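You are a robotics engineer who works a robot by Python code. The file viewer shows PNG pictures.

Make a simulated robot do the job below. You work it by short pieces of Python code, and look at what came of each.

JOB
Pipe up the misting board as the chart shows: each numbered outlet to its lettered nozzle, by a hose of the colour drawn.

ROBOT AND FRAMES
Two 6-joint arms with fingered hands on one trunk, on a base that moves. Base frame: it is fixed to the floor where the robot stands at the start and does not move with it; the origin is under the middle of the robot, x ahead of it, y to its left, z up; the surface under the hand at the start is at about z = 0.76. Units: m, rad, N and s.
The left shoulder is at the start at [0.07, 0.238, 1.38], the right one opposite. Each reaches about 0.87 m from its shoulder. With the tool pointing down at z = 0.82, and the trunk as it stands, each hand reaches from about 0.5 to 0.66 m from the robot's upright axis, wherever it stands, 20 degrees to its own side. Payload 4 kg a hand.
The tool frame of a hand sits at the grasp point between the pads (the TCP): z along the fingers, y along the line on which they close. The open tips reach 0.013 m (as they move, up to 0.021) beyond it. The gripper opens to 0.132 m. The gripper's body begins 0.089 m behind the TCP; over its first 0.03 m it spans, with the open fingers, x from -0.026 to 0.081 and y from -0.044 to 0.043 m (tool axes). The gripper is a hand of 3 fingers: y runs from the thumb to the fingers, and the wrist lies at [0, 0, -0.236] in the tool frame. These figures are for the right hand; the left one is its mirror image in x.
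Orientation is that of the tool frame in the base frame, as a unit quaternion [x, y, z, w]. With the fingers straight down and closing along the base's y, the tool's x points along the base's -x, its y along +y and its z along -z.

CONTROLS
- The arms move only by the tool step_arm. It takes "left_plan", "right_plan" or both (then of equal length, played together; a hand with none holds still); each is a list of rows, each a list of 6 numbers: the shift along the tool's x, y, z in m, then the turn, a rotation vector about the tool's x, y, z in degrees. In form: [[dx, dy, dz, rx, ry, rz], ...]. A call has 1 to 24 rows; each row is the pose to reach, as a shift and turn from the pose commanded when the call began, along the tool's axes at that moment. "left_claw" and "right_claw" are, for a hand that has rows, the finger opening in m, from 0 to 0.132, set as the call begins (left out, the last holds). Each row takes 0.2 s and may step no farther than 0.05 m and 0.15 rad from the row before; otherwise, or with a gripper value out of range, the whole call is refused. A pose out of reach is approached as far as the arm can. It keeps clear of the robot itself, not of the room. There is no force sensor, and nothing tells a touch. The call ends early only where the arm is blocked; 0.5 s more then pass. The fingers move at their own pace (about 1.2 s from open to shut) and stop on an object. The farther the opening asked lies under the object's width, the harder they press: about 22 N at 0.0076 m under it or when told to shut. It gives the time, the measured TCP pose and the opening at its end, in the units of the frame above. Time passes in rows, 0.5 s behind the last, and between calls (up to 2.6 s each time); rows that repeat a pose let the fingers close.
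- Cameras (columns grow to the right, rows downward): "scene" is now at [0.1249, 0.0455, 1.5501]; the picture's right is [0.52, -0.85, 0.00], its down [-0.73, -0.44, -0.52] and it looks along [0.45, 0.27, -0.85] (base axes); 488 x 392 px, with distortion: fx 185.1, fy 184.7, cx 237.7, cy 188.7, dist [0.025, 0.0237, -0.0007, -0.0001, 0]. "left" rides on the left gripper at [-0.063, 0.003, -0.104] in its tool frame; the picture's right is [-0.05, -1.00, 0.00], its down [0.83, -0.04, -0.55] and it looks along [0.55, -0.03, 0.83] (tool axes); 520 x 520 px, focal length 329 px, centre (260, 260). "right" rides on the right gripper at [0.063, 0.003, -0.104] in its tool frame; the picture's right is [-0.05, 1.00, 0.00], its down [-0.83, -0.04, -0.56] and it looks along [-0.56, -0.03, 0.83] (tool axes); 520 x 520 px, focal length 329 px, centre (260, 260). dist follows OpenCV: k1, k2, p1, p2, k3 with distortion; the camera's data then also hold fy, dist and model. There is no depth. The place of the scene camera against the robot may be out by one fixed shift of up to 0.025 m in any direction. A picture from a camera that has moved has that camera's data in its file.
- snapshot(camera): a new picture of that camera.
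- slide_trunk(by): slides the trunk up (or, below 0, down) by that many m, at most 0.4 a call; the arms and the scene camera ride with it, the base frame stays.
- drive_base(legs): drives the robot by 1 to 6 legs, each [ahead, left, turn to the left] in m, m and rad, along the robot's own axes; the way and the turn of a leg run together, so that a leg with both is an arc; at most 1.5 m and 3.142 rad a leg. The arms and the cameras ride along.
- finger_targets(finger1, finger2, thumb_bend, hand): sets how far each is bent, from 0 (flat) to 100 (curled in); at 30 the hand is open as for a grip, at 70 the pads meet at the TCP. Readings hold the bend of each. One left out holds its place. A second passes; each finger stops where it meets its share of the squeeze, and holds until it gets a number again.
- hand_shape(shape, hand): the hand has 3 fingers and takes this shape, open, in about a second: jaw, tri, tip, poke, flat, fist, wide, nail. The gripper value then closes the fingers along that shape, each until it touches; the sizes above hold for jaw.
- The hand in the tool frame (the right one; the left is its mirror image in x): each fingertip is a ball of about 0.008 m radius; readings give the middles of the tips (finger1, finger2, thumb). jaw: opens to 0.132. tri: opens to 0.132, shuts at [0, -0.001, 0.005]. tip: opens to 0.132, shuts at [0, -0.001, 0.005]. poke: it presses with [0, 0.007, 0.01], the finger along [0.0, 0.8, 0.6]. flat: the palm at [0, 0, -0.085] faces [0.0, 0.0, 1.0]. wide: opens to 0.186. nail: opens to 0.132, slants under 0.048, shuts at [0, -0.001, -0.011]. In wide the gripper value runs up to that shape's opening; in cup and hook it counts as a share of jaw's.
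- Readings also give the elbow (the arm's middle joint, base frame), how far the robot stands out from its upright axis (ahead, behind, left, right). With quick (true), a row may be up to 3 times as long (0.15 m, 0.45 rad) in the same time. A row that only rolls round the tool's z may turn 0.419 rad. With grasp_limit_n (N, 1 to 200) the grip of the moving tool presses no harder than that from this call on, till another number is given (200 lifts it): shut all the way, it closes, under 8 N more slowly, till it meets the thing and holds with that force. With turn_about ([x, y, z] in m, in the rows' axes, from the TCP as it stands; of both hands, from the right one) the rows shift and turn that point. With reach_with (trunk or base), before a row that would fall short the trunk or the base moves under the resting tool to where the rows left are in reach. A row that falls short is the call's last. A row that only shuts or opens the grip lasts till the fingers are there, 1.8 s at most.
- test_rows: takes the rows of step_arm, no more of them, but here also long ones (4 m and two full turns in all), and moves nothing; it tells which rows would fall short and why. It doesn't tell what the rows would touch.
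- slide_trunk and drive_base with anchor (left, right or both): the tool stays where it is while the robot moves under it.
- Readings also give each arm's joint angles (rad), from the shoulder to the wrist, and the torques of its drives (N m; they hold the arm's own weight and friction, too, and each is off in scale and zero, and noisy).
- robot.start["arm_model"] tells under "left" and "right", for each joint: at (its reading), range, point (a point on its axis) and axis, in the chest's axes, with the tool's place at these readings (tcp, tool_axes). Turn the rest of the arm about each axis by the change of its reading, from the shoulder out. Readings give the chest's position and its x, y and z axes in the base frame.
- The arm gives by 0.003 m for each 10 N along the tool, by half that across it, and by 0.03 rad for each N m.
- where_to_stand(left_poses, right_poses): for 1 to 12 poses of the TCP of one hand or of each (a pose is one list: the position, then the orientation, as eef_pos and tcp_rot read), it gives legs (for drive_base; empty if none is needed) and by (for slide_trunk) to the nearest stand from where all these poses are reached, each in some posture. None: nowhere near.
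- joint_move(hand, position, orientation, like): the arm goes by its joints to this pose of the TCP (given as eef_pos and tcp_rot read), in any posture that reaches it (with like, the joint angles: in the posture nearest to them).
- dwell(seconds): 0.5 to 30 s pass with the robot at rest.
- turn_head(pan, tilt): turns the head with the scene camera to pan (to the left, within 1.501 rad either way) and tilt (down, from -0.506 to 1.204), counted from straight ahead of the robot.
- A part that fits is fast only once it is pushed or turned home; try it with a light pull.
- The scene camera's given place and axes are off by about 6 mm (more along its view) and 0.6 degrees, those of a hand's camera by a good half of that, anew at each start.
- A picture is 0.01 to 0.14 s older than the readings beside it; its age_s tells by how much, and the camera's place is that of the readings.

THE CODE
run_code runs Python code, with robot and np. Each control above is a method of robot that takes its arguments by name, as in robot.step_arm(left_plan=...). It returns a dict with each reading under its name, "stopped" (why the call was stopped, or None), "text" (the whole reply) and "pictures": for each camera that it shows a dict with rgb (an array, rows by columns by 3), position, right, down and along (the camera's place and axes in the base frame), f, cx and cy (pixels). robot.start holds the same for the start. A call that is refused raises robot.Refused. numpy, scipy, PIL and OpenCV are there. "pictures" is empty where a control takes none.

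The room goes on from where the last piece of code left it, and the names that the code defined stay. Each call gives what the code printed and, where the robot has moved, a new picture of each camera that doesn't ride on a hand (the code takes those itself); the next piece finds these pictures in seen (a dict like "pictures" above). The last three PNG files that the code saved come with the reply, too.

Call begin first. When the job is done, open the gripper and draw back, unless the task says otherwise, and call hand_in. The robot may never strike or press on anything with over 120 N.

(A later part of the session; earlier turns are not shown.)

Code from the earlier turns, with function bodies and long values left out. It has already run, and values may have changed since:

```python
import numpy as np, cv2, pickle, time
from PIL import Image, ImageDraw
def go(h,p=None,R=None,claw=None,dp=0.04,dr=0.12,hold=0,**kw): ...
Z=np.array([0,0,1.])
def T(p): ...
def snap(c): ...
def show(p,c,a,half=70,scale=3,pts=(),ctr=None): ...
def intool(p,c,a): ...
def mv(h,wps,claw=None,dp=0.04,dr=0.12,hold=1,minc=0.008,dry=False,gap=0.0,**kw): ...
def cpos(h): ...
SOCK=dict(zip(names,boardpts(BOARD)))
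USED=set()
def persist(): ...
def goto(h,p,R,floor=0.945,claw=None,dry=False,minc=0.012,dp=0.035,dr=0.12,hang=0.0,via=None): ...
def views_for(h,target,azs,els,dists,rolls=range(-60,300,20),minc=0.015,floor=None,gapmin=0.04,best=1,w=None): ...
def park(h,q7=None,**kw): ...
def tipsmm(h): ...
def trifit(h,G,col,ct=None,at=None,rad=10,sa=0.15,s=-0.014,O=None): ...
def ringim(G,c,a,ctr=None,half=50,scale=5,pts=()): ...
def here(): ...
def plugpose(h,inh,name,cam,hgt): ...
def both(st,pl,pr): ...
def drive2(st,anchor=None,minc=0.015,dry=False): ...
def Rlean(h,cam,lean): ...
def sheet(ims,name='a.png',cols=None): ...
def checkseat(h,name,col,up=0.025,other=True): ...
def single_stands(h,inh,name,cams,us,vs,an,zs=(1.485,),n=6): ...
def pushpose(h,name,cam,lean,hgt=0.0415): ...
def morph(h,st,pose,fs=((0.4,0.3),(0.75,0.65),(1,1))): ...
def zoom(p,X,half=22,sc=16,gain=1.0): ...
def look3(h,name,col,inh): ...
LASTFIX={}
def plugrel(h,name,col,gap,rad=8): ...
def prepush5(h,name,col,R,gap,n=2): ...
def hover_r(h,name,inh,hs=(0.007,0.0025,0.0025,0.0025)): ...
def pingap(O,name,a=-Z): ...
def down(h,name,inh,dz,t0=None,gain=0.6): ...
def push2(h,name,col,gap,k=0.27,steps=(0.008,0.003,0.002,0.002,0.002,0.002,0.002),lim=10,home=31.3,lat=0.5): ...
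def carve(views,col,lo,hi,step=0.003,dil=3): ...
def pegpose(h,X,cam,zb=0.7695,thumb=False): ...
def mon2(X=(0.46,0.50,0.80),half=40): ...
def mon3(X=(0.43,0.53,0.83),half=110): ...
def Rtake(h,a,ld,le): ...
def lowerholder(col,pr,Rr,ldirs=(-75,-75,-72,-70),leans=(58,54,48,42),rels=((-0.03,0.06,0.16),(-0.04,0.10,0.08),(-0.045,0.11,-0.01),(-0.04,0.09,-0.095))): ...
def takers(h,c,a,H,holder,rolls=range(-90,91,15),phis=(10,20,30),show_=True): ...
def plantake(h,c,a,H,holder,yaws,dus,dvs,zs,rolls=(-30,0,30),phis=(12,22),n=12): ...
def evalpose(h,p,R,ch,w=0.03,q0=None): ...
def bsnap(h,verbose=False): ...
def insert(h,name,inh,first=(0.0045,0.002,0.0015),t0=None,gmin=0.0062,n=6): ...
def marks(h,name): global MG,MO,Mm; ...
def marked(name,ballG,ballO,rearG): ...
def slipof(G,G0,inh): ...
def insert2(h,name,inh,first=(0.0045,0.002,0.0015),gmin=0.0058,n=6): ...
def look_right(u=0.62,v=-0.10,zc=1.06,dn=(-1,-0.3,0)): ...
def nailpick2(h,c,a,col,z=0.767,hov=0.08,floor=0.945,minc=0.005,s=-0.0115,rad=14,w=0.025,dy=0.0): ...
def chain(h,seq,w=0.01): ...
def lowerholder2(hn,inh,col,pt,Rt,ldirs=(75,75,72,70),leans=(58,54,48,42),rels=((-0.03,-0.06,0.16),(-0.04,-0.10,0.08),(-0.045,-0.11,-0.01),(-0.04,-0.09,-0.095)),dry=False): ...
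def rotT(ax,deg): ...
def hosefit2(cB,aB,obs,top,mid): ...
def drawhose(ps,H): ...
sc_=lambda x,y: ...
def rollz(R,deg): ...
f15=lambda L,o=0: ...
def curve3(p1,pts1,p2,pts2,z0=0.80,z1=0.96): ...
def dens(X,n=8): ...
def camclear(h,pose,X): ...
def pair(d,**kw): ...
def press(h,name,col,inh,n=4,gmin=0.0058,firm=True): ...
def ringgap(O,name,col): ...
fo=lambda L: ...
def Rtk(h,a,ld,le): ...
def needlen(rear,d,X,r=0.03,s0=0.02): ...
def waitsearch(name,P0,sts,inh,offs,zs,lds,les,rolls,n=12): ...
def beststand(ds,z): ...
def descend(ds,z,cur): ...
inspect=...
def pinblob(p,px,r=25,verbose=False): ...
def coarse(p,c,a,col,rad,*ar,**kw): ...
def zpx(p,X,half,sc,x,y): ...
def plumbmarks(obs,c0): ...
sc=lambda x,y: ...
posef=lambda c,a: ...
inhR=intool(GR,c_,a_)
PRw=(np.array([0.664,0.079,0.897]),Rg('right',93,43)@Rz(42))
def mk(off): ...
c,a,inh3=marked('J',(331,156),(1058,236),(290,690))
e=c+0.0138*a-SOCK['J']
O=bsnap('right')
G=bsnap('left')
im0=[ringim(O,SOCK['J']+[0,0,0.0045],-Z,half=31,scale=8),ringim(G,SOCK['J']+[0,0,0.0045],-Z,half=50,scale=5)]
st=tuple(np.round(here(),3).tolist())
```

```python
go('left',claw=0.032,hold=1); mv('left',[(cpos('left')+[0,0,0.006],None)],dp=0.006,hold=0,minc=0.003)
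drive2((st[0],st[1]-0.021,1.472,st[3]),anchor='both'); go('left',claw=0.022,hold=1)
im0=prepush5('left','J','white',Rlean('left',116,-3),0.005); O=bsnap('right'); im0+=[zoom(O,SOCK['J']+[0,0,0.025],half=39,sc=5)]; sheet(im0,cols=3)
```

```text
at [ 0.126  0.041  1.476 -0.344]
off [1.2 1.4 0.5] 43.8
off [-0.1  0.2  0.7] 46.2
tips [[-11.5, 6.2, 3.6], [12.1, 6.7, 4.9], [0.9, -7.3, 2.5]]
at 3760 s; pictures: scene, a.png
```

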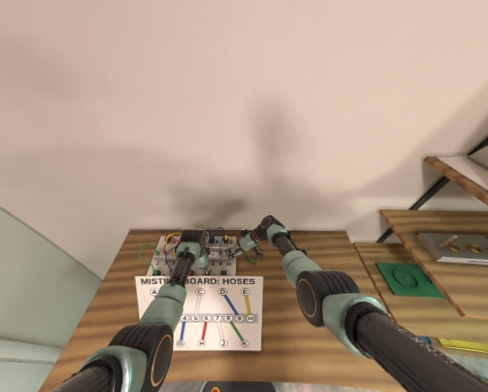

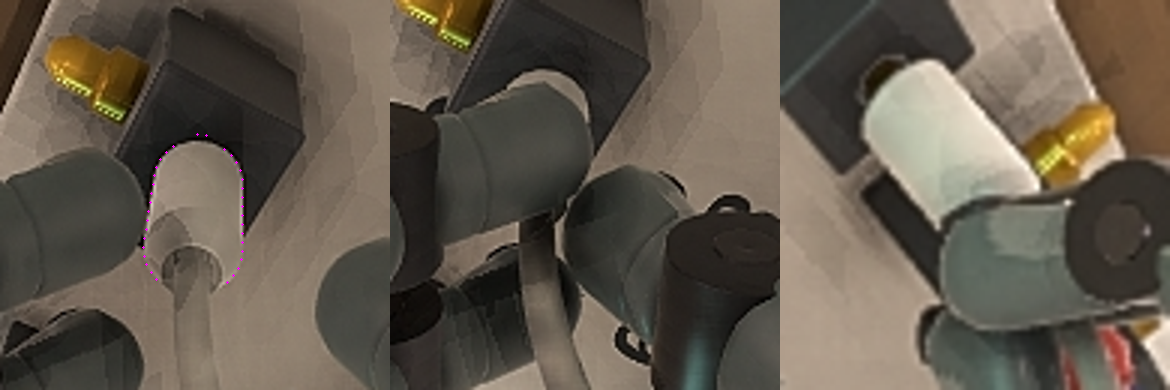

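```python
ims=push2('left','J','white',0.005,k=0.3,steps=(0.008,0.003,0.002,0.002,0.002,0.002,0.0015,0.0015),home=30.6); im,G,O=checkseat('left','J','white',up=0.012); sheet(ims+[i.resize((384,384)) for i in im],cols=4)
```

```text
tool [-0.8  0.1 38.7] defl [ 0.1 -0.1  2.7] dtq 2.2 [ 6.  7. -7.] gap 5.1 [32]
 tool [-0.4  0.  36.9] defl [ 0.9 -0.3  4. ] dtq 2.7 [ 6.  4. -7.] gap 4.5 [29]
 tool [-0.8  0.2 36.5] defl [ 0.9 -0.3  5.5] dtq 3.8 [ 4.  4. -8.] gap 3.7 [34]
 tool [-0.4 -0.1 35.4] defl [ 1.5 -0.6  6.4] dtq 4.6 [ 4.  4. -8.] gap 3.3 [29]
 tool [-0.1 -0.  31.5] defl [ 2.1 -0.7  4.5] dtq 4.2 [ 4.  4. -7.] gap 0.3 [27]
seat left [-0.7  0.   0.7] [48]
seat right [-0.3 -0.   0.9] [43]
at 3768 s; pictures: scene, a.png
```

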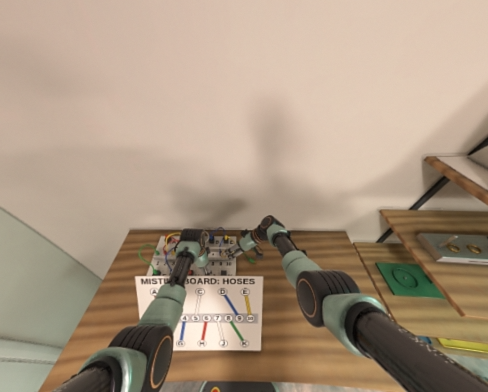

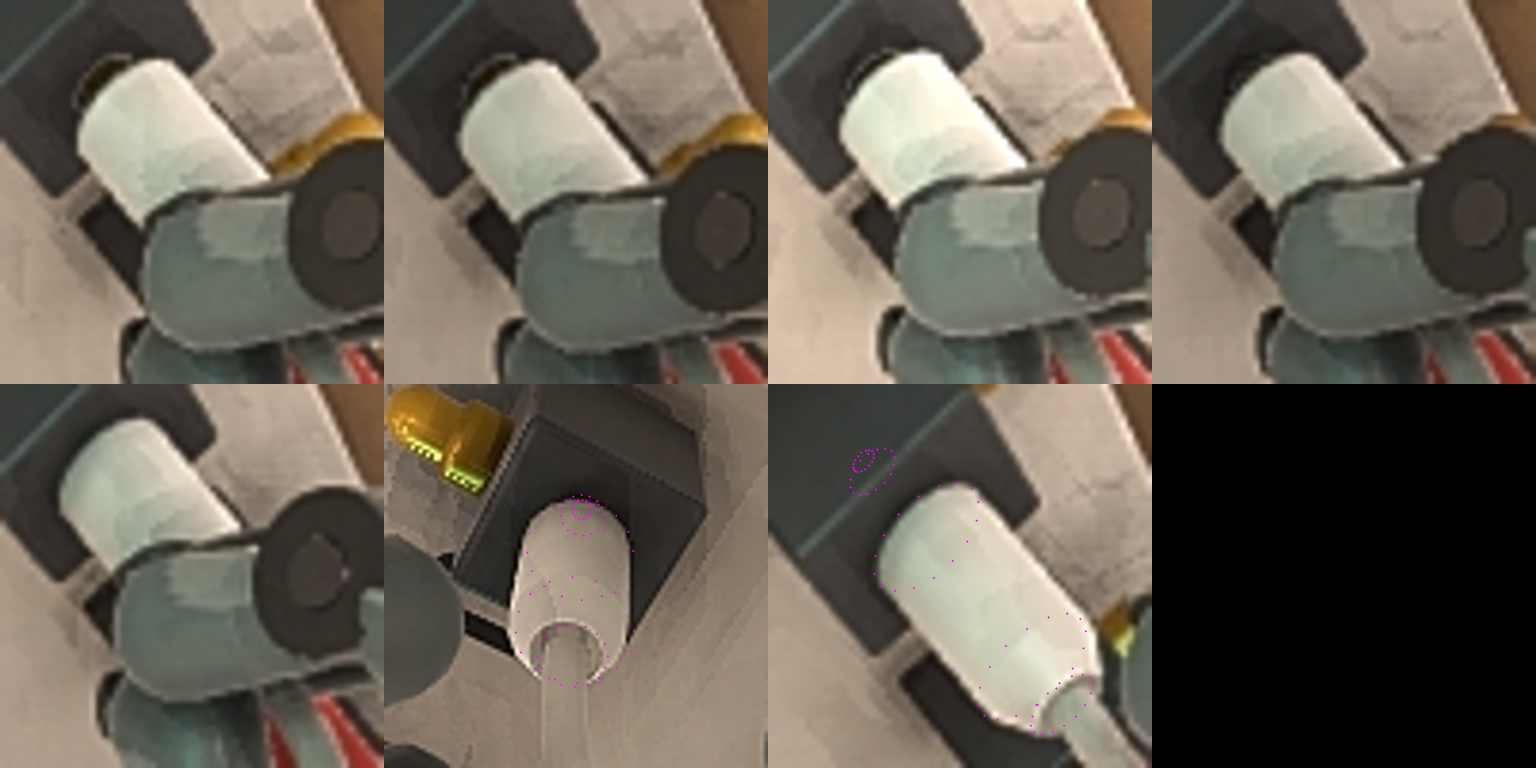

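```python
im0=prepush5('left','J','white',Rlean('left',116,-3),0.0008)
ims=push2('left','J','white',0.0008,k=0.3,steps=(0.008,0.003,0.002,0.0015),home=28.5,lim=6.5); im,G,O=checkseat('left','J','white',up=0.012); sheet(ims+[i.resize((384,384)) for i in im]+[Image.fromarray(G['rgb']).resize((384,384))],cols=4)
```

```text
off [1.6 1.6 0.4] 38.4
off [-0.  -0.4 -0.2] 44.3
tips [[-11.8, 5.6, 4.0], [11.9, 6.4, 3.8], [0.2, -6.9, 3.9]]
 tool [-0.1  0.  34.2] defl [ 0.8 -0.2  1.5] dtq 1.4 [ 6.  6. -7.] gap 0.6 [27]
 tool [-1.2  0.5 32.9] defl [0.5 0.1 3.1] dtq 2.8 [ 5.  6. -7.] gap 0.3 [28]
 tool [-1.1  0.1 31.9] defl [ 0.6 -0.2  4.2] dtq 3.5 [ 5.  5. -8.] gap -0.1 [29]
 tool [-0.  -0.1 31.3] defl [ 1.5 -0.4  5.1] dtq 4.5 [ 4.  5. -8.] gap -0.6 [30]
seat left [-0.1  0.  -0.4] [46]
seat right [-0. -0.  0.] [43]
at 3779 s; pictures: scene, a.png
```

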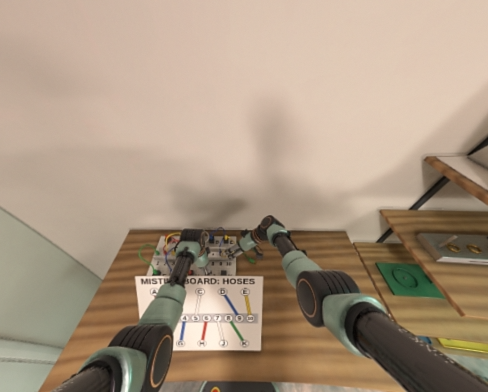

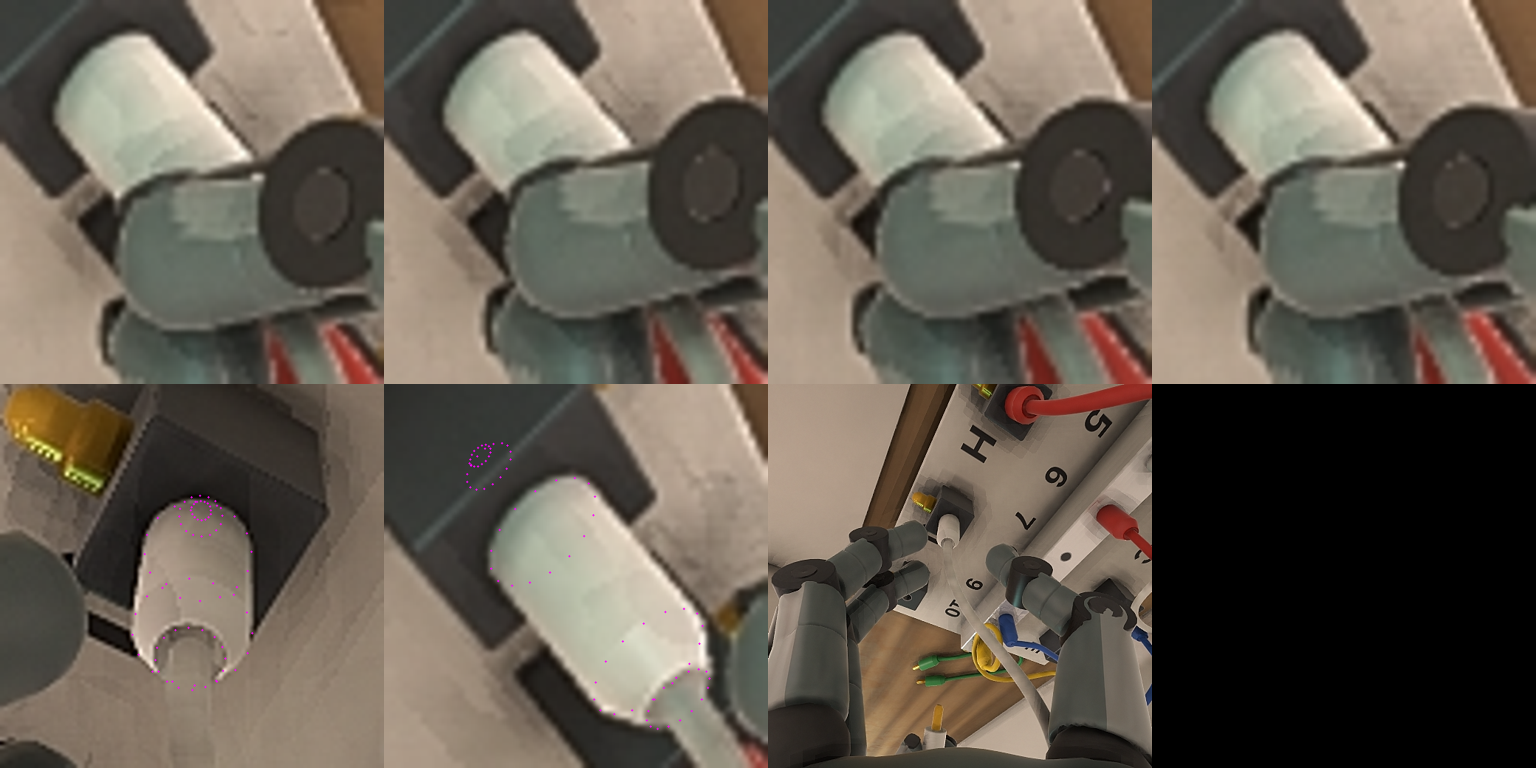

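```python
USED.add('J'); persist()
go('left',claw=0.044,hold=0); p=cpos('left'); mv('left',[(p+[0.002,0.012,0.03],Rlean('left',116,-8)),(p+[0.012,0.030,0.10],Rlean('left',116,-14)),(p+[0.025,0.07,0.17],Rlean('left',116,-18))],dp=0.012,hold=0,minc=0.003)
GR=snap('right'); GL=snap('left'); c_,a_,info=trifit('right',GR,'white',*inhR,rad=0); print(info,tipsmm('right')); inhR=intool(GR,c_,a_)
S9=single_stands('right',inhR,'7',(-108,-116),(0.15,0.18),(0.10,0.135,0.17),(22,30))
S9.sort(key=lambda s:-min(s[2],s[3]*5))
for s in S9[:10]: print(s[:6],s[6].round(2))
sheet([Image.fromarray(GL['rgb']),Image.fromarray(GR['rgb']),zoom(snap('scene'),SOCK['7']+[-0.03,-0.03,0.05],half=40,sc=6)])
```

```text
{'n': [35], 'med': 0.39, 'score': 25.2, 's': -0.0154, 'ct': array([ 3.3,  3.3, 19.6]), 'at': array([ 0.213, -0.019,  0.977])} [[11.6, 11.5, 5.6], [-11.3, 10.9, 4.3], [-0.2, -10.5, 3.9]]
((0.15, 0.135, 1.485, 30), -108, 0.3, 0.049, 'chart', 0.87) [ 0.33  0.04  0.    0.87  0.22 -1.06 -2.41]
((0.15, 0.135, 1.485, 30), -116, 0.28, 0.047, 'chart', 0.91) [ 0.3   0.03  0.    0.91  0.19 -1.05 -2.25]
((0.15, 0.1, 1.485, 30), -108, 0.23, 0.058, 'chart', 0.75) [ 0.41 -0.02  0.    0.75  0.16 -1.02 -2.37]
((0.15, 0.17, 1.485, 30), -108, 0.35, 0.045, 'chart', 0.96) [ 0.26  0.09  0.    0.96  0.28 -1.09 -2.44]
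((0.15, 0.17, 1.485, 22), -108, 0.22, 0.058, 'chart', 0.74) [ 0.41 -0.03  0.    0.74  0.17 -1.04 -2.51]
((0.15, 0.1, 1.485, 30), -116, 0.22, 0.055, 'chart', 0.79) [ 0.38 -0.03  0.    0.79  0.13 -1.01 -2.21]
((0.15, 0.17, 1.485, 30), -116, 0.34, 0.043, 'chart', 0.99) [ 0.24  0.09  0.    0.99  0.25 -1.08 -2.28]
((0.15, 0.17, 1.485, 22), -116, 0.21, 0.054, 'chart', 0.79) [ 0.38 -0.04  0.    0.79  0.14 -1.03 -2.36]
((0.18, 0.1, 1.485, 30), -108, 0.2, 0.046, 'chart', 0.92) [ 0.29 -0.05  0.    0.92  0.12 -1.07 -2.35]
((0.18, 0.135, 1.485, 30), -108, 0.27, 0.04, 'chart', 1.02) [ 0.22  0.01  0.    1.02  0.18 -1.1  -2.38]
at 3784 s; pictures: scene, a.png
```

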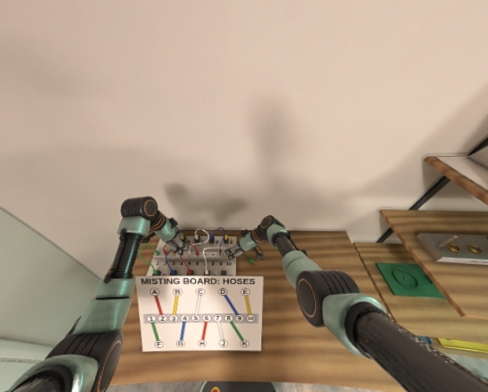

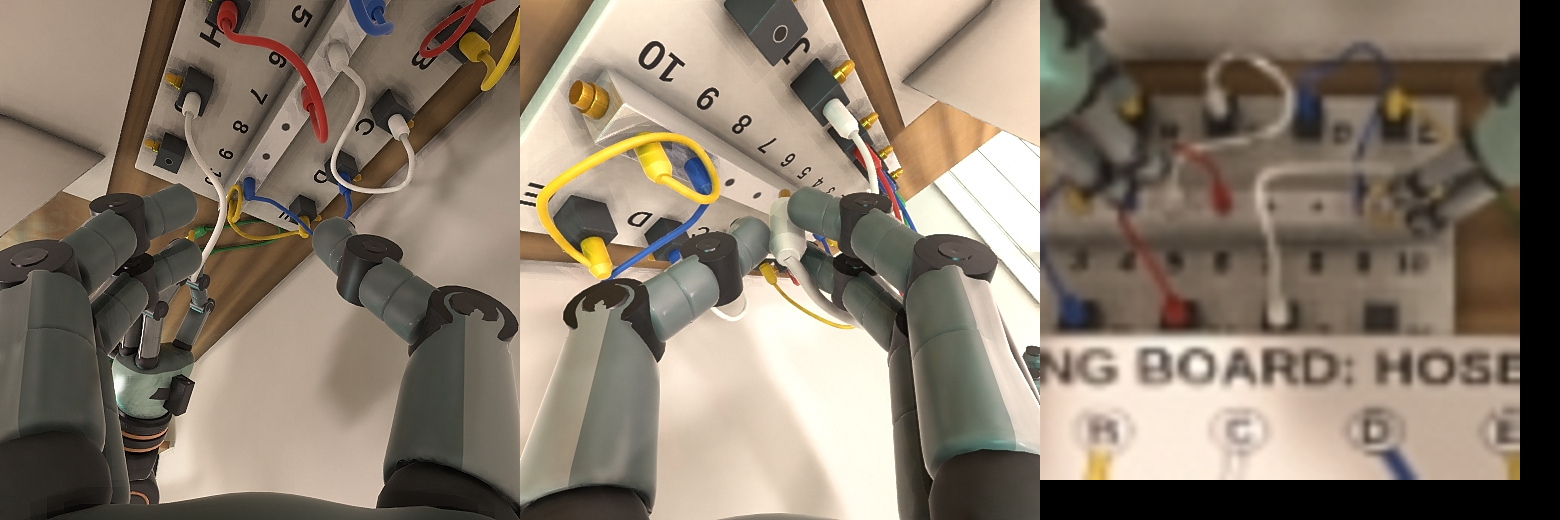

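```python
park('left'); CAM_=-110
P9=plugpose('right',inhR,'7',CAM_,0.052); P9=(P9[0]+[-0.014,-0.028,0],P9[1]); print(P9[0])
morph('right',(0.155,0.14,1.485,30),P9)
GR=snap('right'); c_,a_,info=trifit('right',GR,'white',*inhR,rad=0); print(info,tipsmm('right')); inhR=intool(GR,c_,a_)
vs=views_for('left',SOCK['7']+[0,0,0.015],[115,125,135,145],[25,32,40],[0.30,0.34,0.38,0.42],floor=0.945,best=12,rolls=range(-180,180,20))
for v in vs: print({k:(round(float(v[k]),3)) for k in('az','el','d','roll','clear','gap')},v['p'])
sheet([Image.fromarray(GR['rgb']).resize((780,780)),zoom(snap('scene'),SOCK['7']+[0.0,0,0.05],half=39,sc=10)])
```

```text
[0.6938 0.1737 0.8908]
drive turn (np.float64(0.054), ('left', 'chart'))
at [ 0.131  0.078  1.479 11.975]
drive turn (np.float64(0.056), ('left', 'chart'))
at [ 0.143  0.121  1.48  22.345]
drive turn (np.float64(0.063), ('right', 'chart'))
at [ 0.156  0.144  1.485 29.908]
{'n': [35], 'med': 0.32, 'score': 25.3, 's': -0.0162, 'ct': array([ 2.9,  3.3, 20.4]), 'at': array([ 0.178, -0.004,  0.984])} [[11.4, 10.8, 5.1], [-11.3, 10.9, 4.3], [-0.2, -10.5, 3.9]]
{'az': 135.0, 'el': 25.0, 'd': 0.34, 'roll': 120.0, 'clear': 0.015, 'gap': 0.128} [0.562  0.3365 0.9098]
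{'az': 135.0, 'el': 32.0, 'd': 0.38, 'roll': 80.0, 'clear': 0.017, 'gap': 0.153} [0.5492 0.3506 0.9581]
{'az': 115.0, 'el': 40.0, 'd': 0.38, 'roll': -20.0, 'clear': 0.031, 'gap': 0.159} [0.6281 0.3792 0.9879]
{'az': 135.0, 'el': 40.0, 'd': 0.38, 'roll': 80.0, 'clear': 0.023, 'gap': 0.139} [0.5642 0.3355 0.9865]
{'az': 115.0, 'el': 25.0, 'd': 0.42, 'roll': -120.0, 'clear': 0.068, 'gap': 0.235} [0.5951 0.4497 0.9396]
{'az': 125.0, 'el': 25.0, 'd': 0.42, 'roll': 140.0, 'clear': 0.015, 'gap': 0.211} [0.5457 0.42   0.9414]
{'az': 115.0, 'el': 40.0, 'd': 0.42, 'roll': -60.0, 'clear': 0.044, 'gap': 0.196} [0.6162 0.4105 1.0103]
{'az': 125.0, 'el': 40.0, 'd': 0.42, 'roll': 100.0, 'clear': 0.034, 'gap': 0.182} [0.5701 0.3838 1.0104]
at 3805 s; pictures: scene, a.png
```

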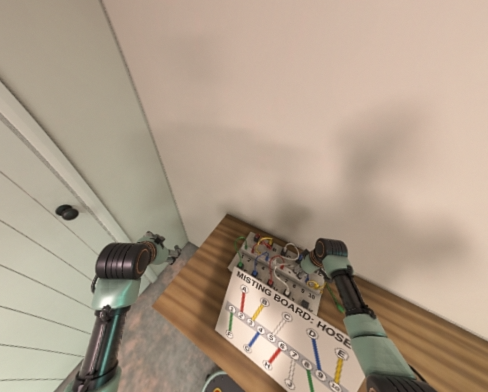

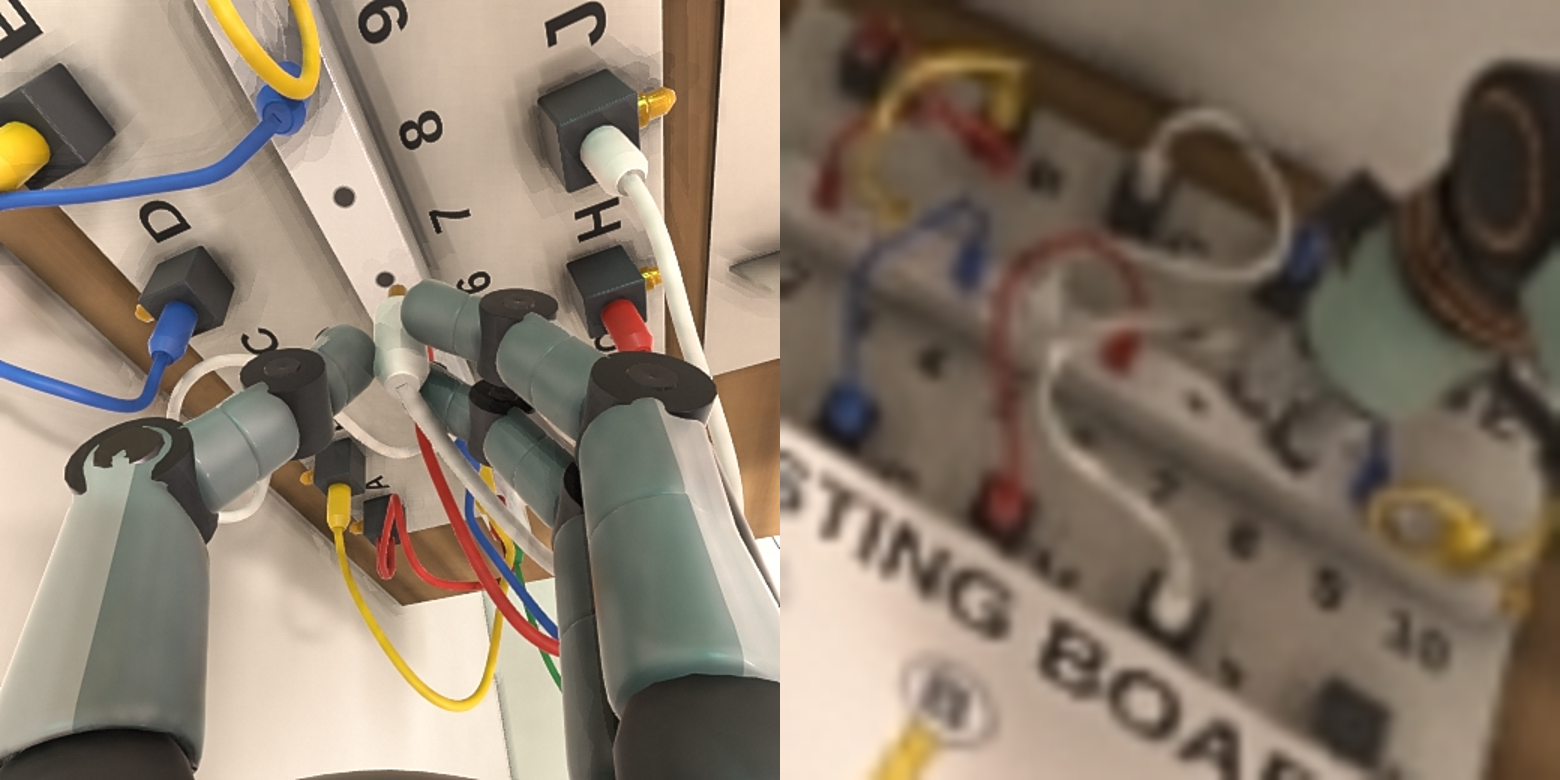

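```python
v=vs[2]; goto('left',v['p'],v['R'],claw=0.10,floor=0.945); go('left',hold=1)
P9=plugpose('right',inhR,'7',CAM_,0.014); mv('right',[(P9[0]+[-0.008,-0.016,0.004],P9[1]),P9],dp=0.006,dr=0.04,hold=3,minc=0.003)
LASTFIX.clear(); c,a,inh2,ims,O,G=look3('right','7','white',inhR); print(G['holes'],O['holes']); sheet(ims+[Image.fromarray(G['rgb']),Image.fromarray(O['rgb'])],'b.png',cols=2); marks('right','7')
```

```text
tip [-0.2  0.  13.5] tilt 1.0 [ 0.012  0.013 -1.   ] inh [ 2.8  3.1 20.5] [ 0.17 -0.01  0.99] t-cmd [-0.6 -0.3 -0.5] 34.5 2 1
['7', '8'] ['K']
at 3819 s; pictures: scene, b.png, a.png
```

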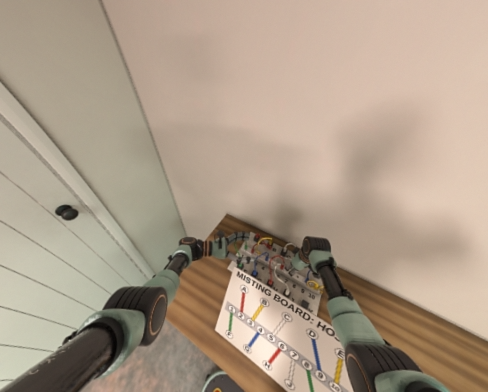

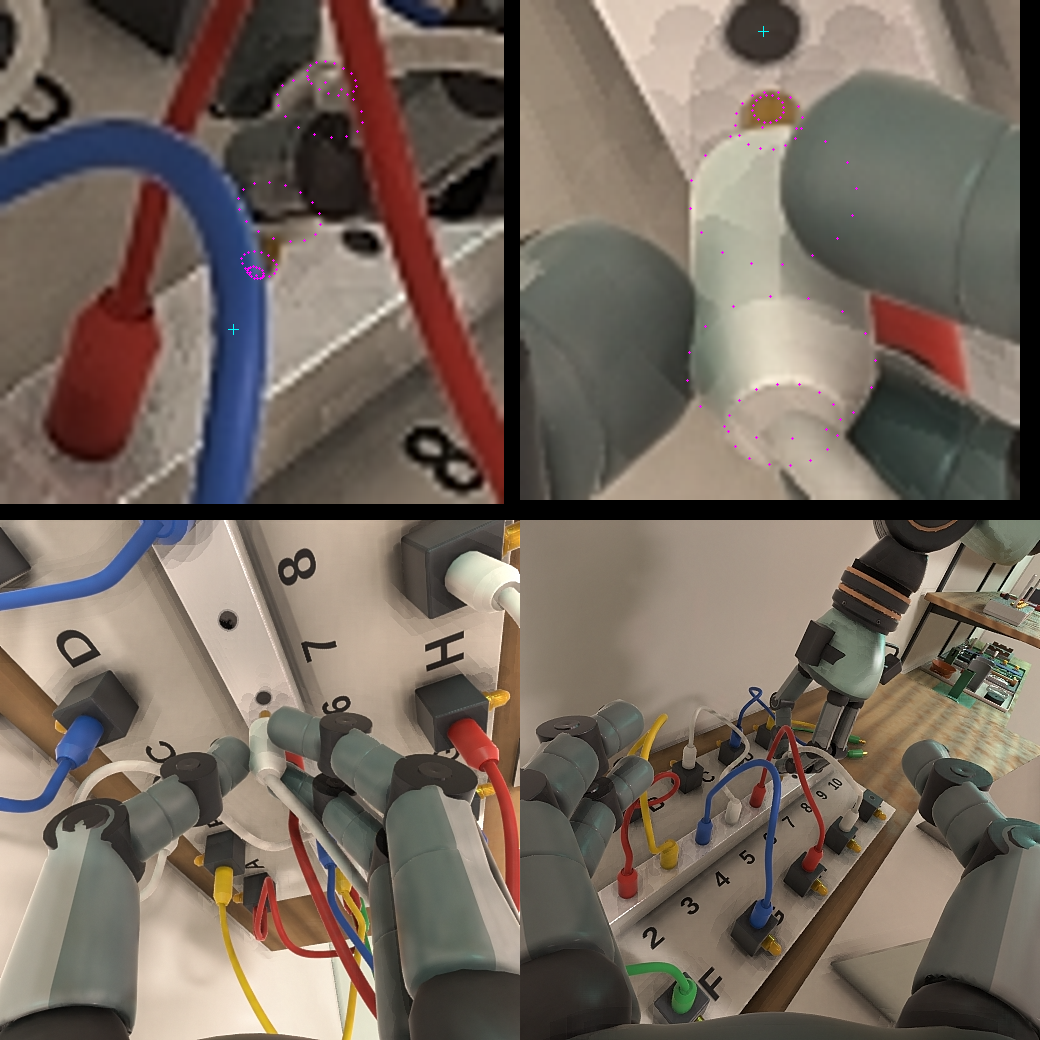

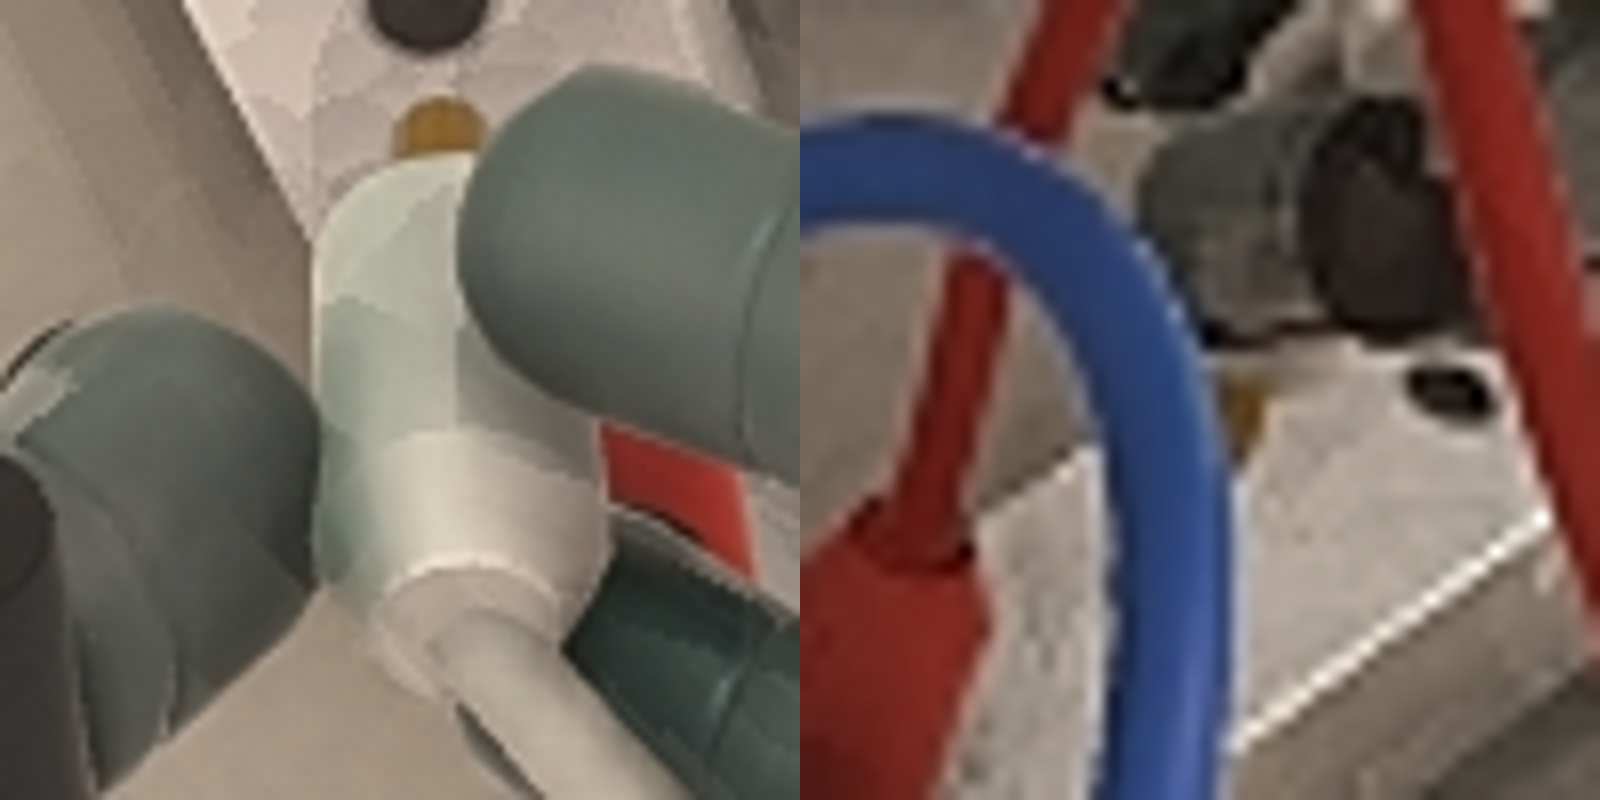

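```python
d=T(np.array(O['right'])); d[2]=0; d/=np.linalg.norm(d); p=cpos('left')+d*0.016+[0,0,-0.015]; print(d,mv('left',[(p,None)],dry=True))
mv('left',[(p,None)],dp=0.01,hold=3)
LASTFIX.clear(); c,a,inh2,ims,O,G=look3('right','7','white',inhR); print(G['holes'],O['holes']); sheet(ims+[Image.fromarray(O['rgb'])],'b.png',cols=3); marks('right','7')
```

```text
left err 0.0000 margin 0.23 clear 0.019 chart armgap 0.139 q [ 0.52 -0.06  0.    0.38  1.51 -1.35 -0.44]
[-0.7866 -0.6174  0.    ] True
tip [-0.2  0.  13.1] tilt 1.2 [ 0.012  0.017 -1.   ] inh [ 2.7  3.1 20.9] [ 0.16 -0.01  0.99] t-cmd [-0.6 -0.5 -0.5] 39.1 2 2
['7', '8'] ['7', 'K']
at 3820 s; pictures: scene, b.png, a.png
```

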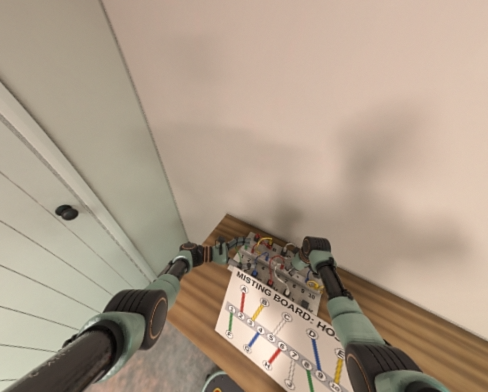

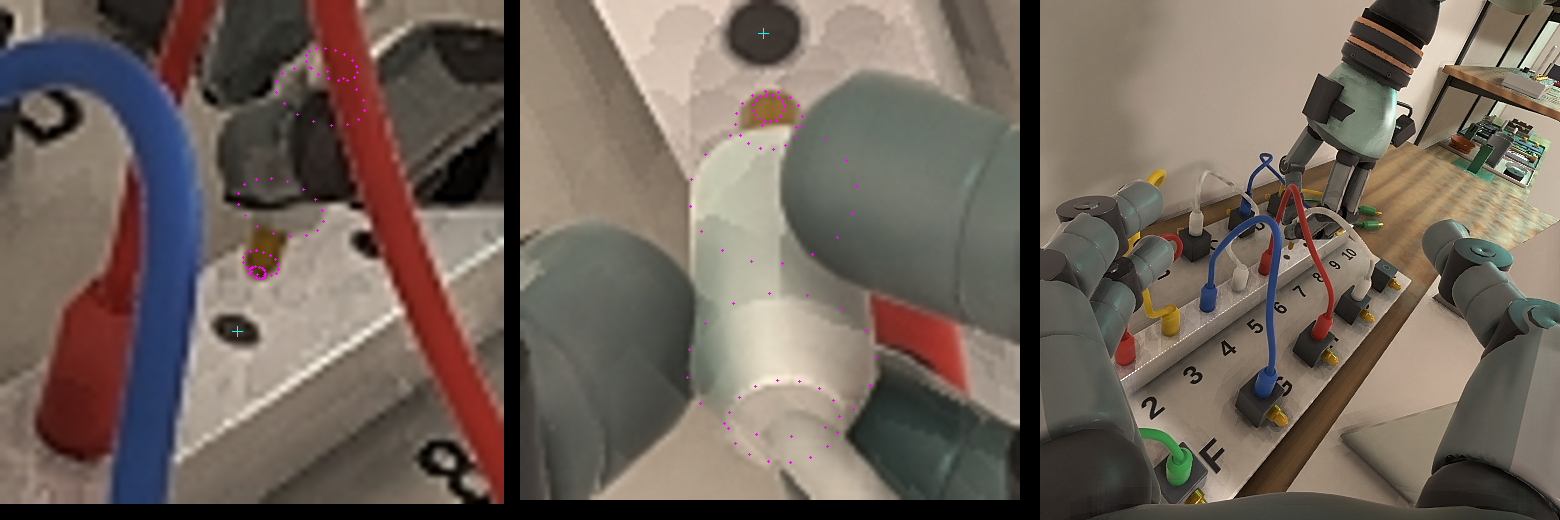

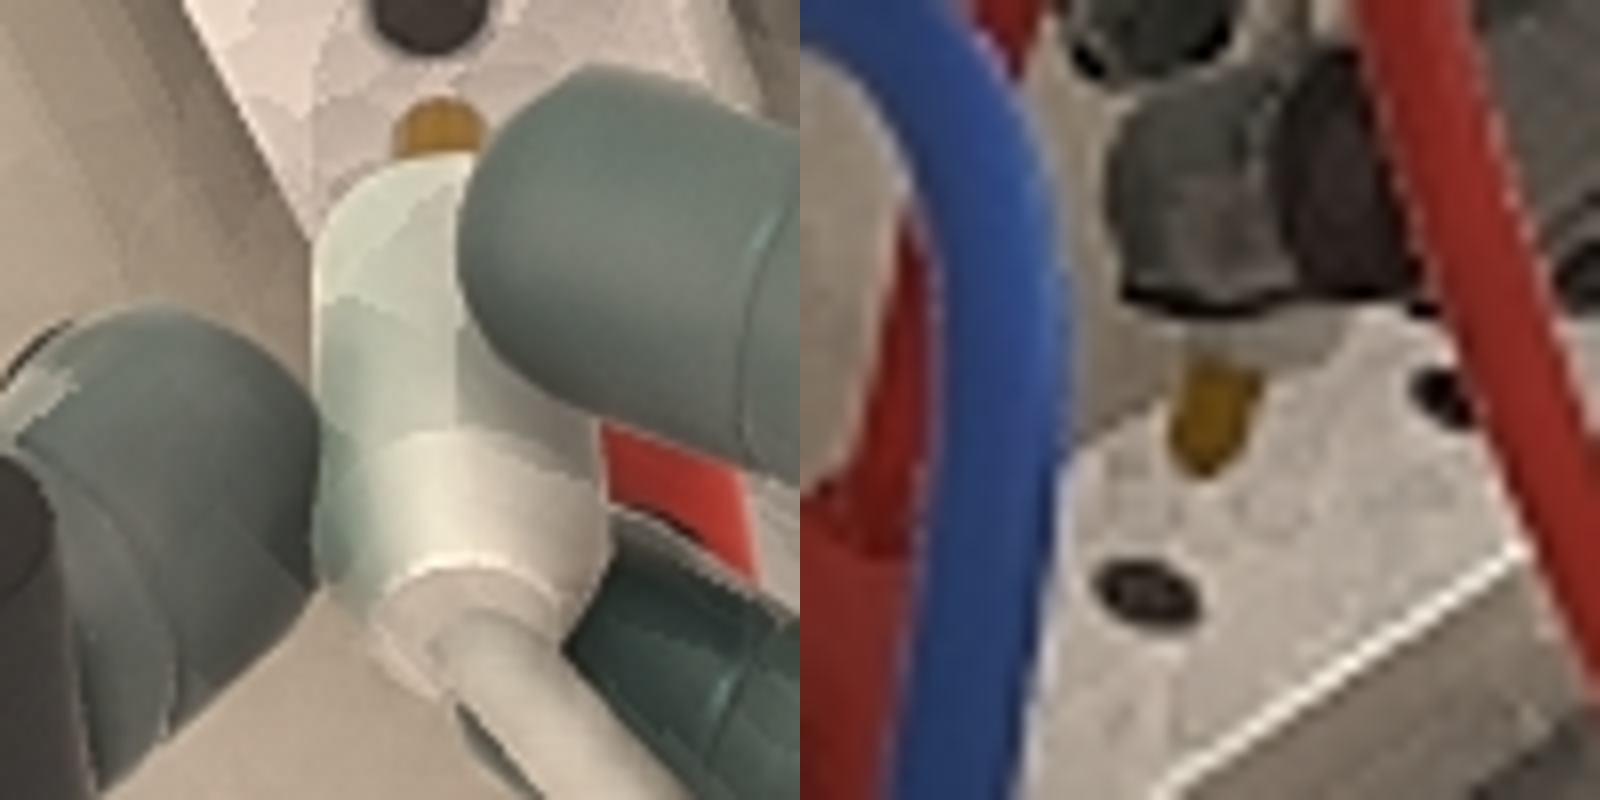

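```python
c,a,inhR=marked('7',(439,139),(1207,438),(470,636)); c,a,ims=hover_r('right','7',inhR); sheet(ims,'b.png')
e=c+0.0138*a-SOCK['7']; print(np.linalg.norm(inhR[0]-inh2[0]))
if np.linalg.norm(e[:2])<0.001 and np.linalg.norm(inhR[0]-inh2[0])<0.0015:
    g,ims=insert2('right','7',inhR,gmin=0.0055); sheet(ims,cols=4)
```

```text
res [array([-0.2,  0.2]), array([0.1, 0.1])]
tip [-0.2 -0.4 12.2] (np.float64(1.7), np.float64(-76.0)) [ 2.7  3.2 21.8] [ 0.207 -0.02   0.978]
tip [-0.7 -0.3  6.4] 0.3 ['7', '8']
tip [-0.4  0.5  3.1] 0.4 ['7', '8']
0.0009258256512607892
gap 14.1 (0.61) rigid [ 0.4  0.1 12.9] tq 6.62 [ 10.8  10.9 -10.5] ['8']
    slip -0.2 side 0.0 px (0.97) -> gap 12.8
gap 12.3 (0.67) rigid [ 0.1  0.4 10.8] tq 6.33 [ 10.8  10.9 -10.5] ['8']
    slip 0.3 side 0.0 px (0.93) -> gap 11.2
gap 11.7 (0.66) rigid [ 0.   0.1 10.6] tq 5.61 [ 10.8  10.9 -11.4] ['8']
    slip 0.7 side 0.0 px (0.93) -> gap 11.3
firm [[11.9, 8.8, 5.7], [-12.0, 9.4, 3.7], [-0.4, -9.6, 2.8]]
gap 10.7 (0.69) rigid [-0.1  0.1  8.2] tq 5.53 [10.9  8.3 -8.8] ['8']
    slip 0.5 side 2.0 px (0.86) -> gap 8.7
gap 9.7 (0.68) rigid [-0.  -0.1  7.2] tq 5.38 [10.9  8.3 -8.8] ['8']
    slip 0.5 side 3.3 px (0.83) -> gap 7.7
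gap 7.9 (0.62) rigid [ 0.1 -0.3  5.2] tq 6.08 [10.9  8.3 -8.8] ['8']
    slip 0.5 side 3.7 px (0.84) -> gap 5.7
gap 6.7 (0.59) rigid [ 0.3 -0.1  4. ] tq 5.03 [10.9  8.3 -8.8] ['8']
    slip 0.9 side 4.0 px (0.85) -> gap 4.9
at 3828 s; pictures: scene, b.png, a.png
```

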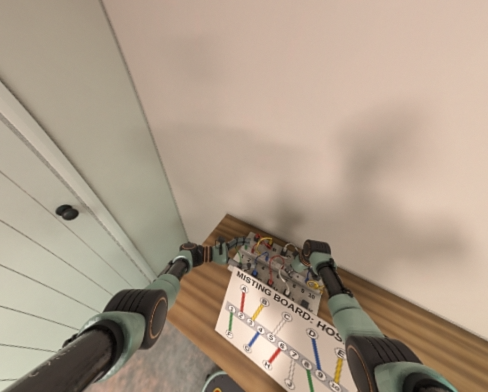

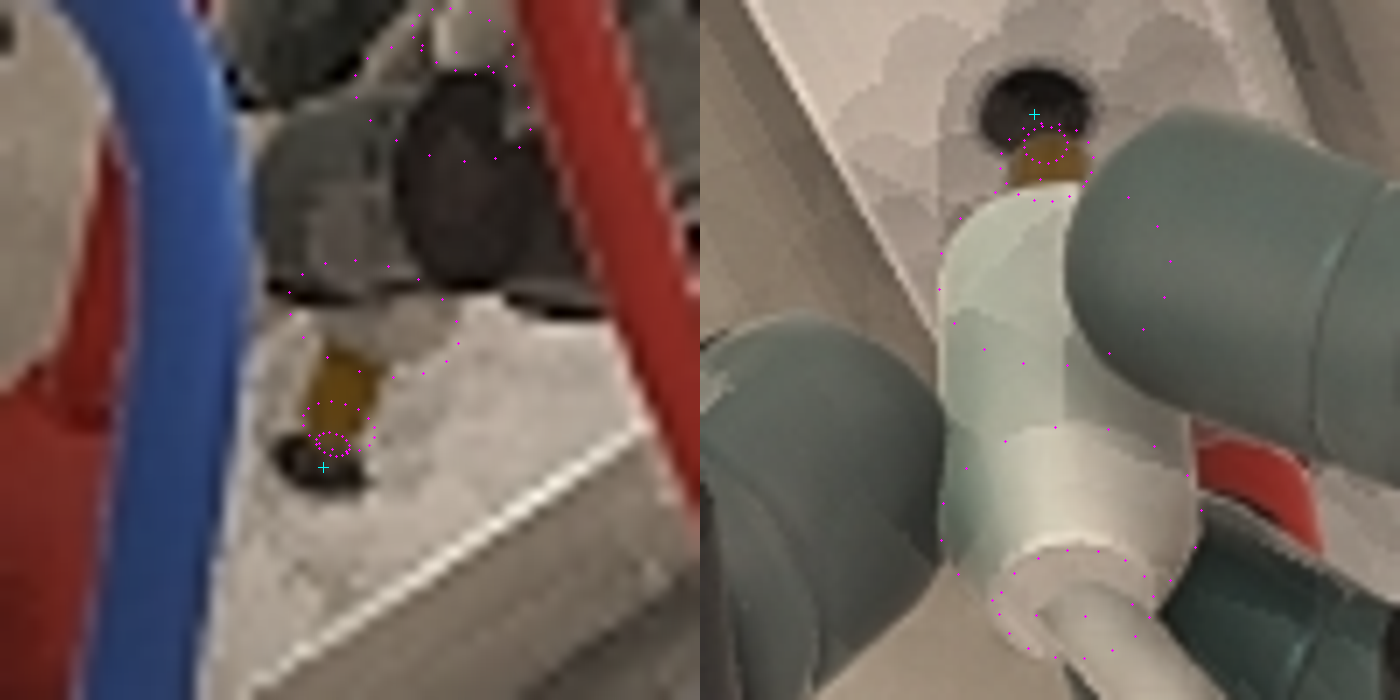

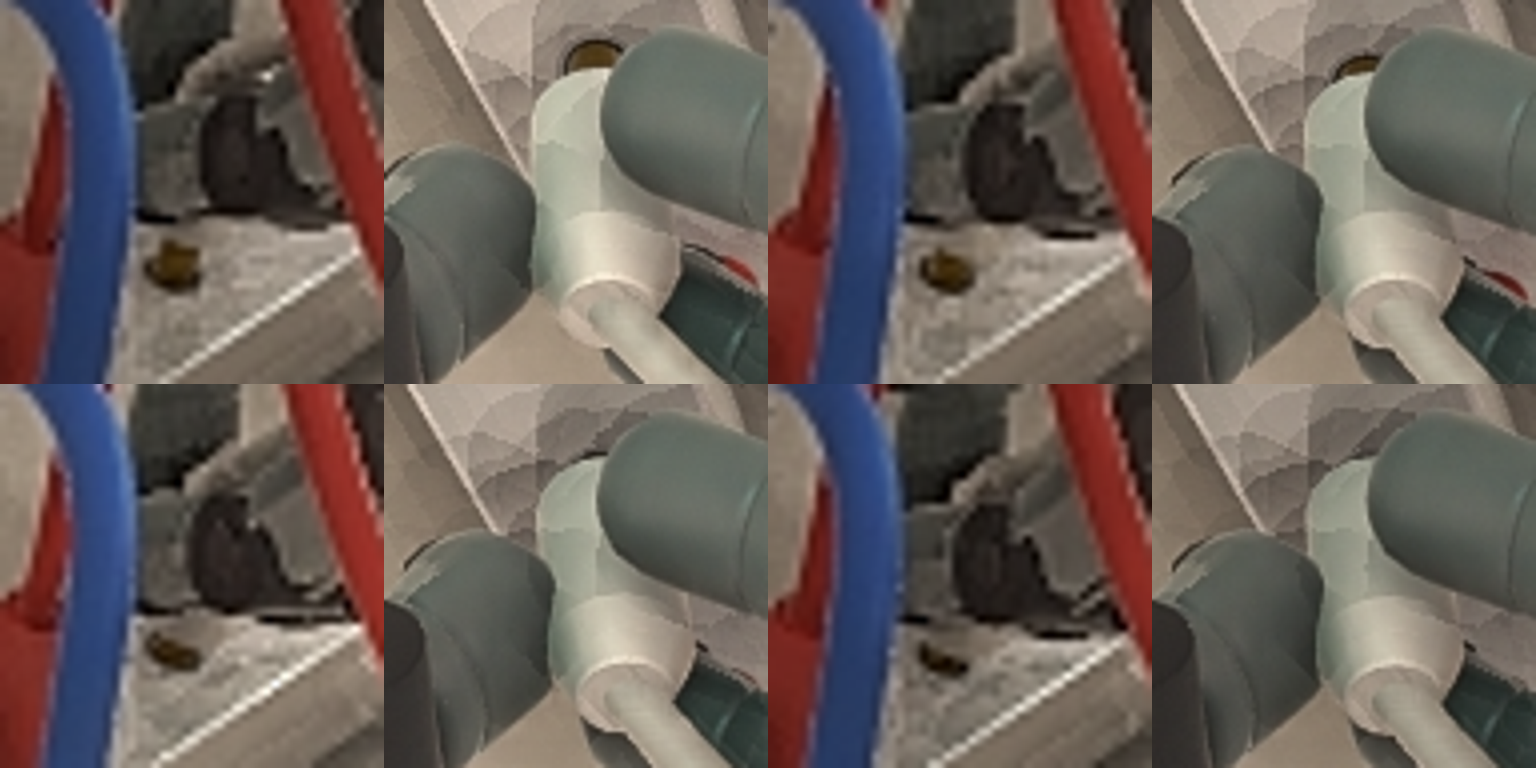

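```python
down('right','7',inhR,0.0012)
mv('right',[(cpos('right')+[0,0,0.0012],None)],dp=0.002,hold=1,minc=0.003); go('right',claw=0.022,hold=2,grasp_limit_n=200)
mv('right',[(cpos('right')+[0,0,0.016],None)],dp=0.006,hold=2,minc=0.003); G=bsnap('right'); O=bsnap('left'); print(pingap(O,'7'))
t,c,a,info,G=plugrel('right','7','white',0.0052); print(info['score'],(c-SOCK['7'])*1000,a,(t-T(G['tool'][0]))*1000)
sheet([Image.fromarray(G['rgb']),show(G,c,a,65,4),ringim(O,SOCK['7']+[0,0,0.0052],-Z,half=32,scale=8)])
```

```text
gap 6.1 (0.51) rigid [0.5 0.  3.1] tq 4.76 [10.9  8.3 -8.8] ['8']
(np.float64(0.006314698800758606), np.float64(0.5535578301341034))
52.7 [0.2841 1.2002 5.2788] [ 0.0084 -0.0037 -1.    ] [-0.2841 -1.2002  0.    ]
at 3832 s; pictures: scene, a.png
```

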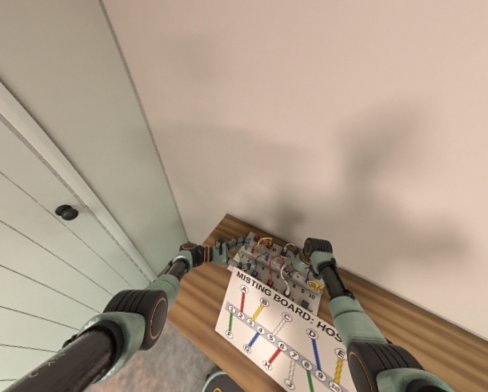

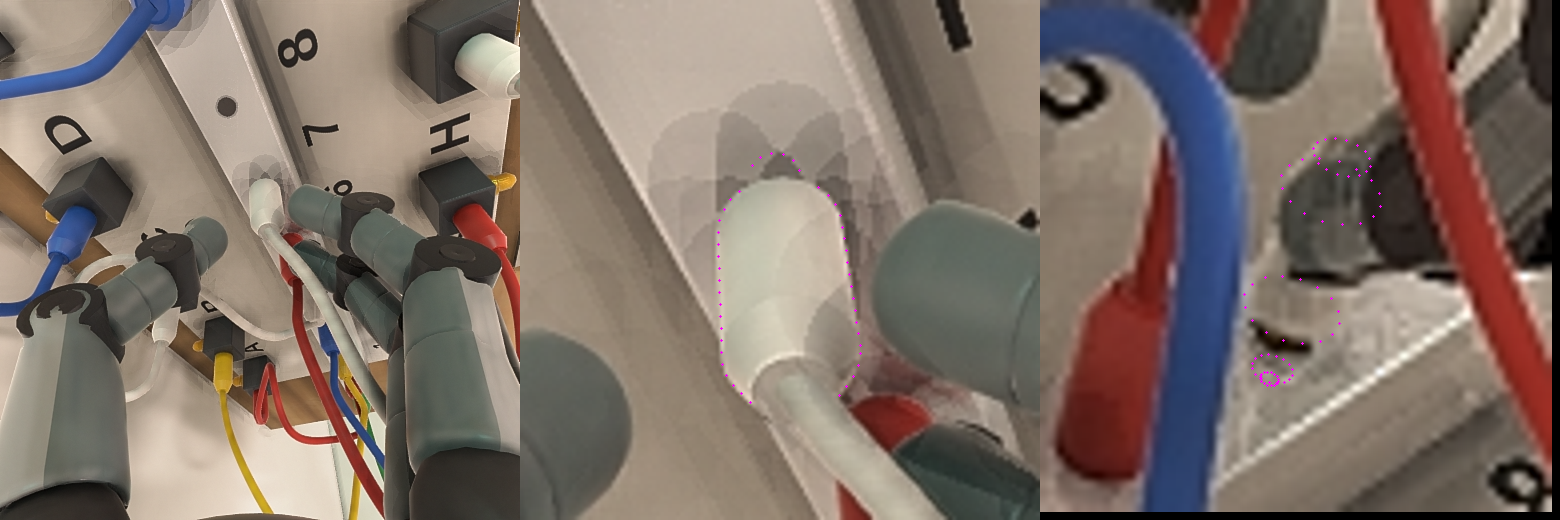

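```python
im0=prepush5('right','7','white',Rlean('right',-110,0),0.0054); O=bsnap('left'); im0+=[zoom(O,SOCK['7']+[0,0,0.035],half=48,sc=4)]; sheet(im0,'b.png')
tp=np.array(tipsmm('right')); print(tp)
if tp[:2,1].max()<8.5 and tp[2,1]>-9.5:
    ims=push2('right','7','white',0.0054,k=0.3,steps=(0.008,0.003,0.002,0.002,0.002,0.002,0.0015,0.0015),home=30.6); im,G,O=checkseat('right','7','white',up=0.008); sheet(ims+[i.resize((384,384)) for i in im],cols=4)
```

```text
off [ 0.5  0.2 -0.2] 36.1
tips [[11.8, 6.1, 3.2], [-12.2, 8.2, 4.9], [-0.4, -8.4, 3.7]]
[[ 11.8   6.1   3.2]
 [-12.2   8.2   4.9]
 [ -0.4  -8.4   3.7]]
 tool [-0.1 -0.2 38.6] defl [0.7 0.2 1.6] dtq 2.1 [ 6.  7. -8.] gap 0.7 [14]
 tool [ 0.6 -0.1 38.3] defl [2.1 0.7 4.2] dtq 5.2 [ 8.  8. -6.] gap -0.2 [14]
 tool [ 0.2  0.  37.6] defl [2.5 1.1 5.5] dtq 7.2 [ 8.  8. -7.] gap 0.4 [13]
 tool [ 0.5 -0.1 36. ] defl [3.4 1.3 5.9] dtq 8.2 [ 8.  8. -7.] gap -1.0 [12]
 tool [-1.  -0.6 32. ] defl [2.6 1.  3.9] dtq 6.3 [ 5.  6. -8.] gap 2.1 [6]
 tool [-0.2 -0.  31.6] defl [3.4 1.6 5.6] dtq 8.9 [ 5.  6. -8.] gap -10.6 [14]
 tool [-0.  -0.3 31.6] defl [3.9 1.6 7.1] dtq 9.3 [ 5.  6. -8.] gap -10.7 [15]
 tool [ 0.2 -0.2 31.3] defl [4.5 1.8 8.2] dtq 10.6 [ 5.  6. -8.] gap -13.9 [17]
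seat right [-0.4  0.   1.1] [48]
seat left [ 0.1  0.  -1. ] [16]
at 3846 s; pictures: scene, b.png, a.png
```

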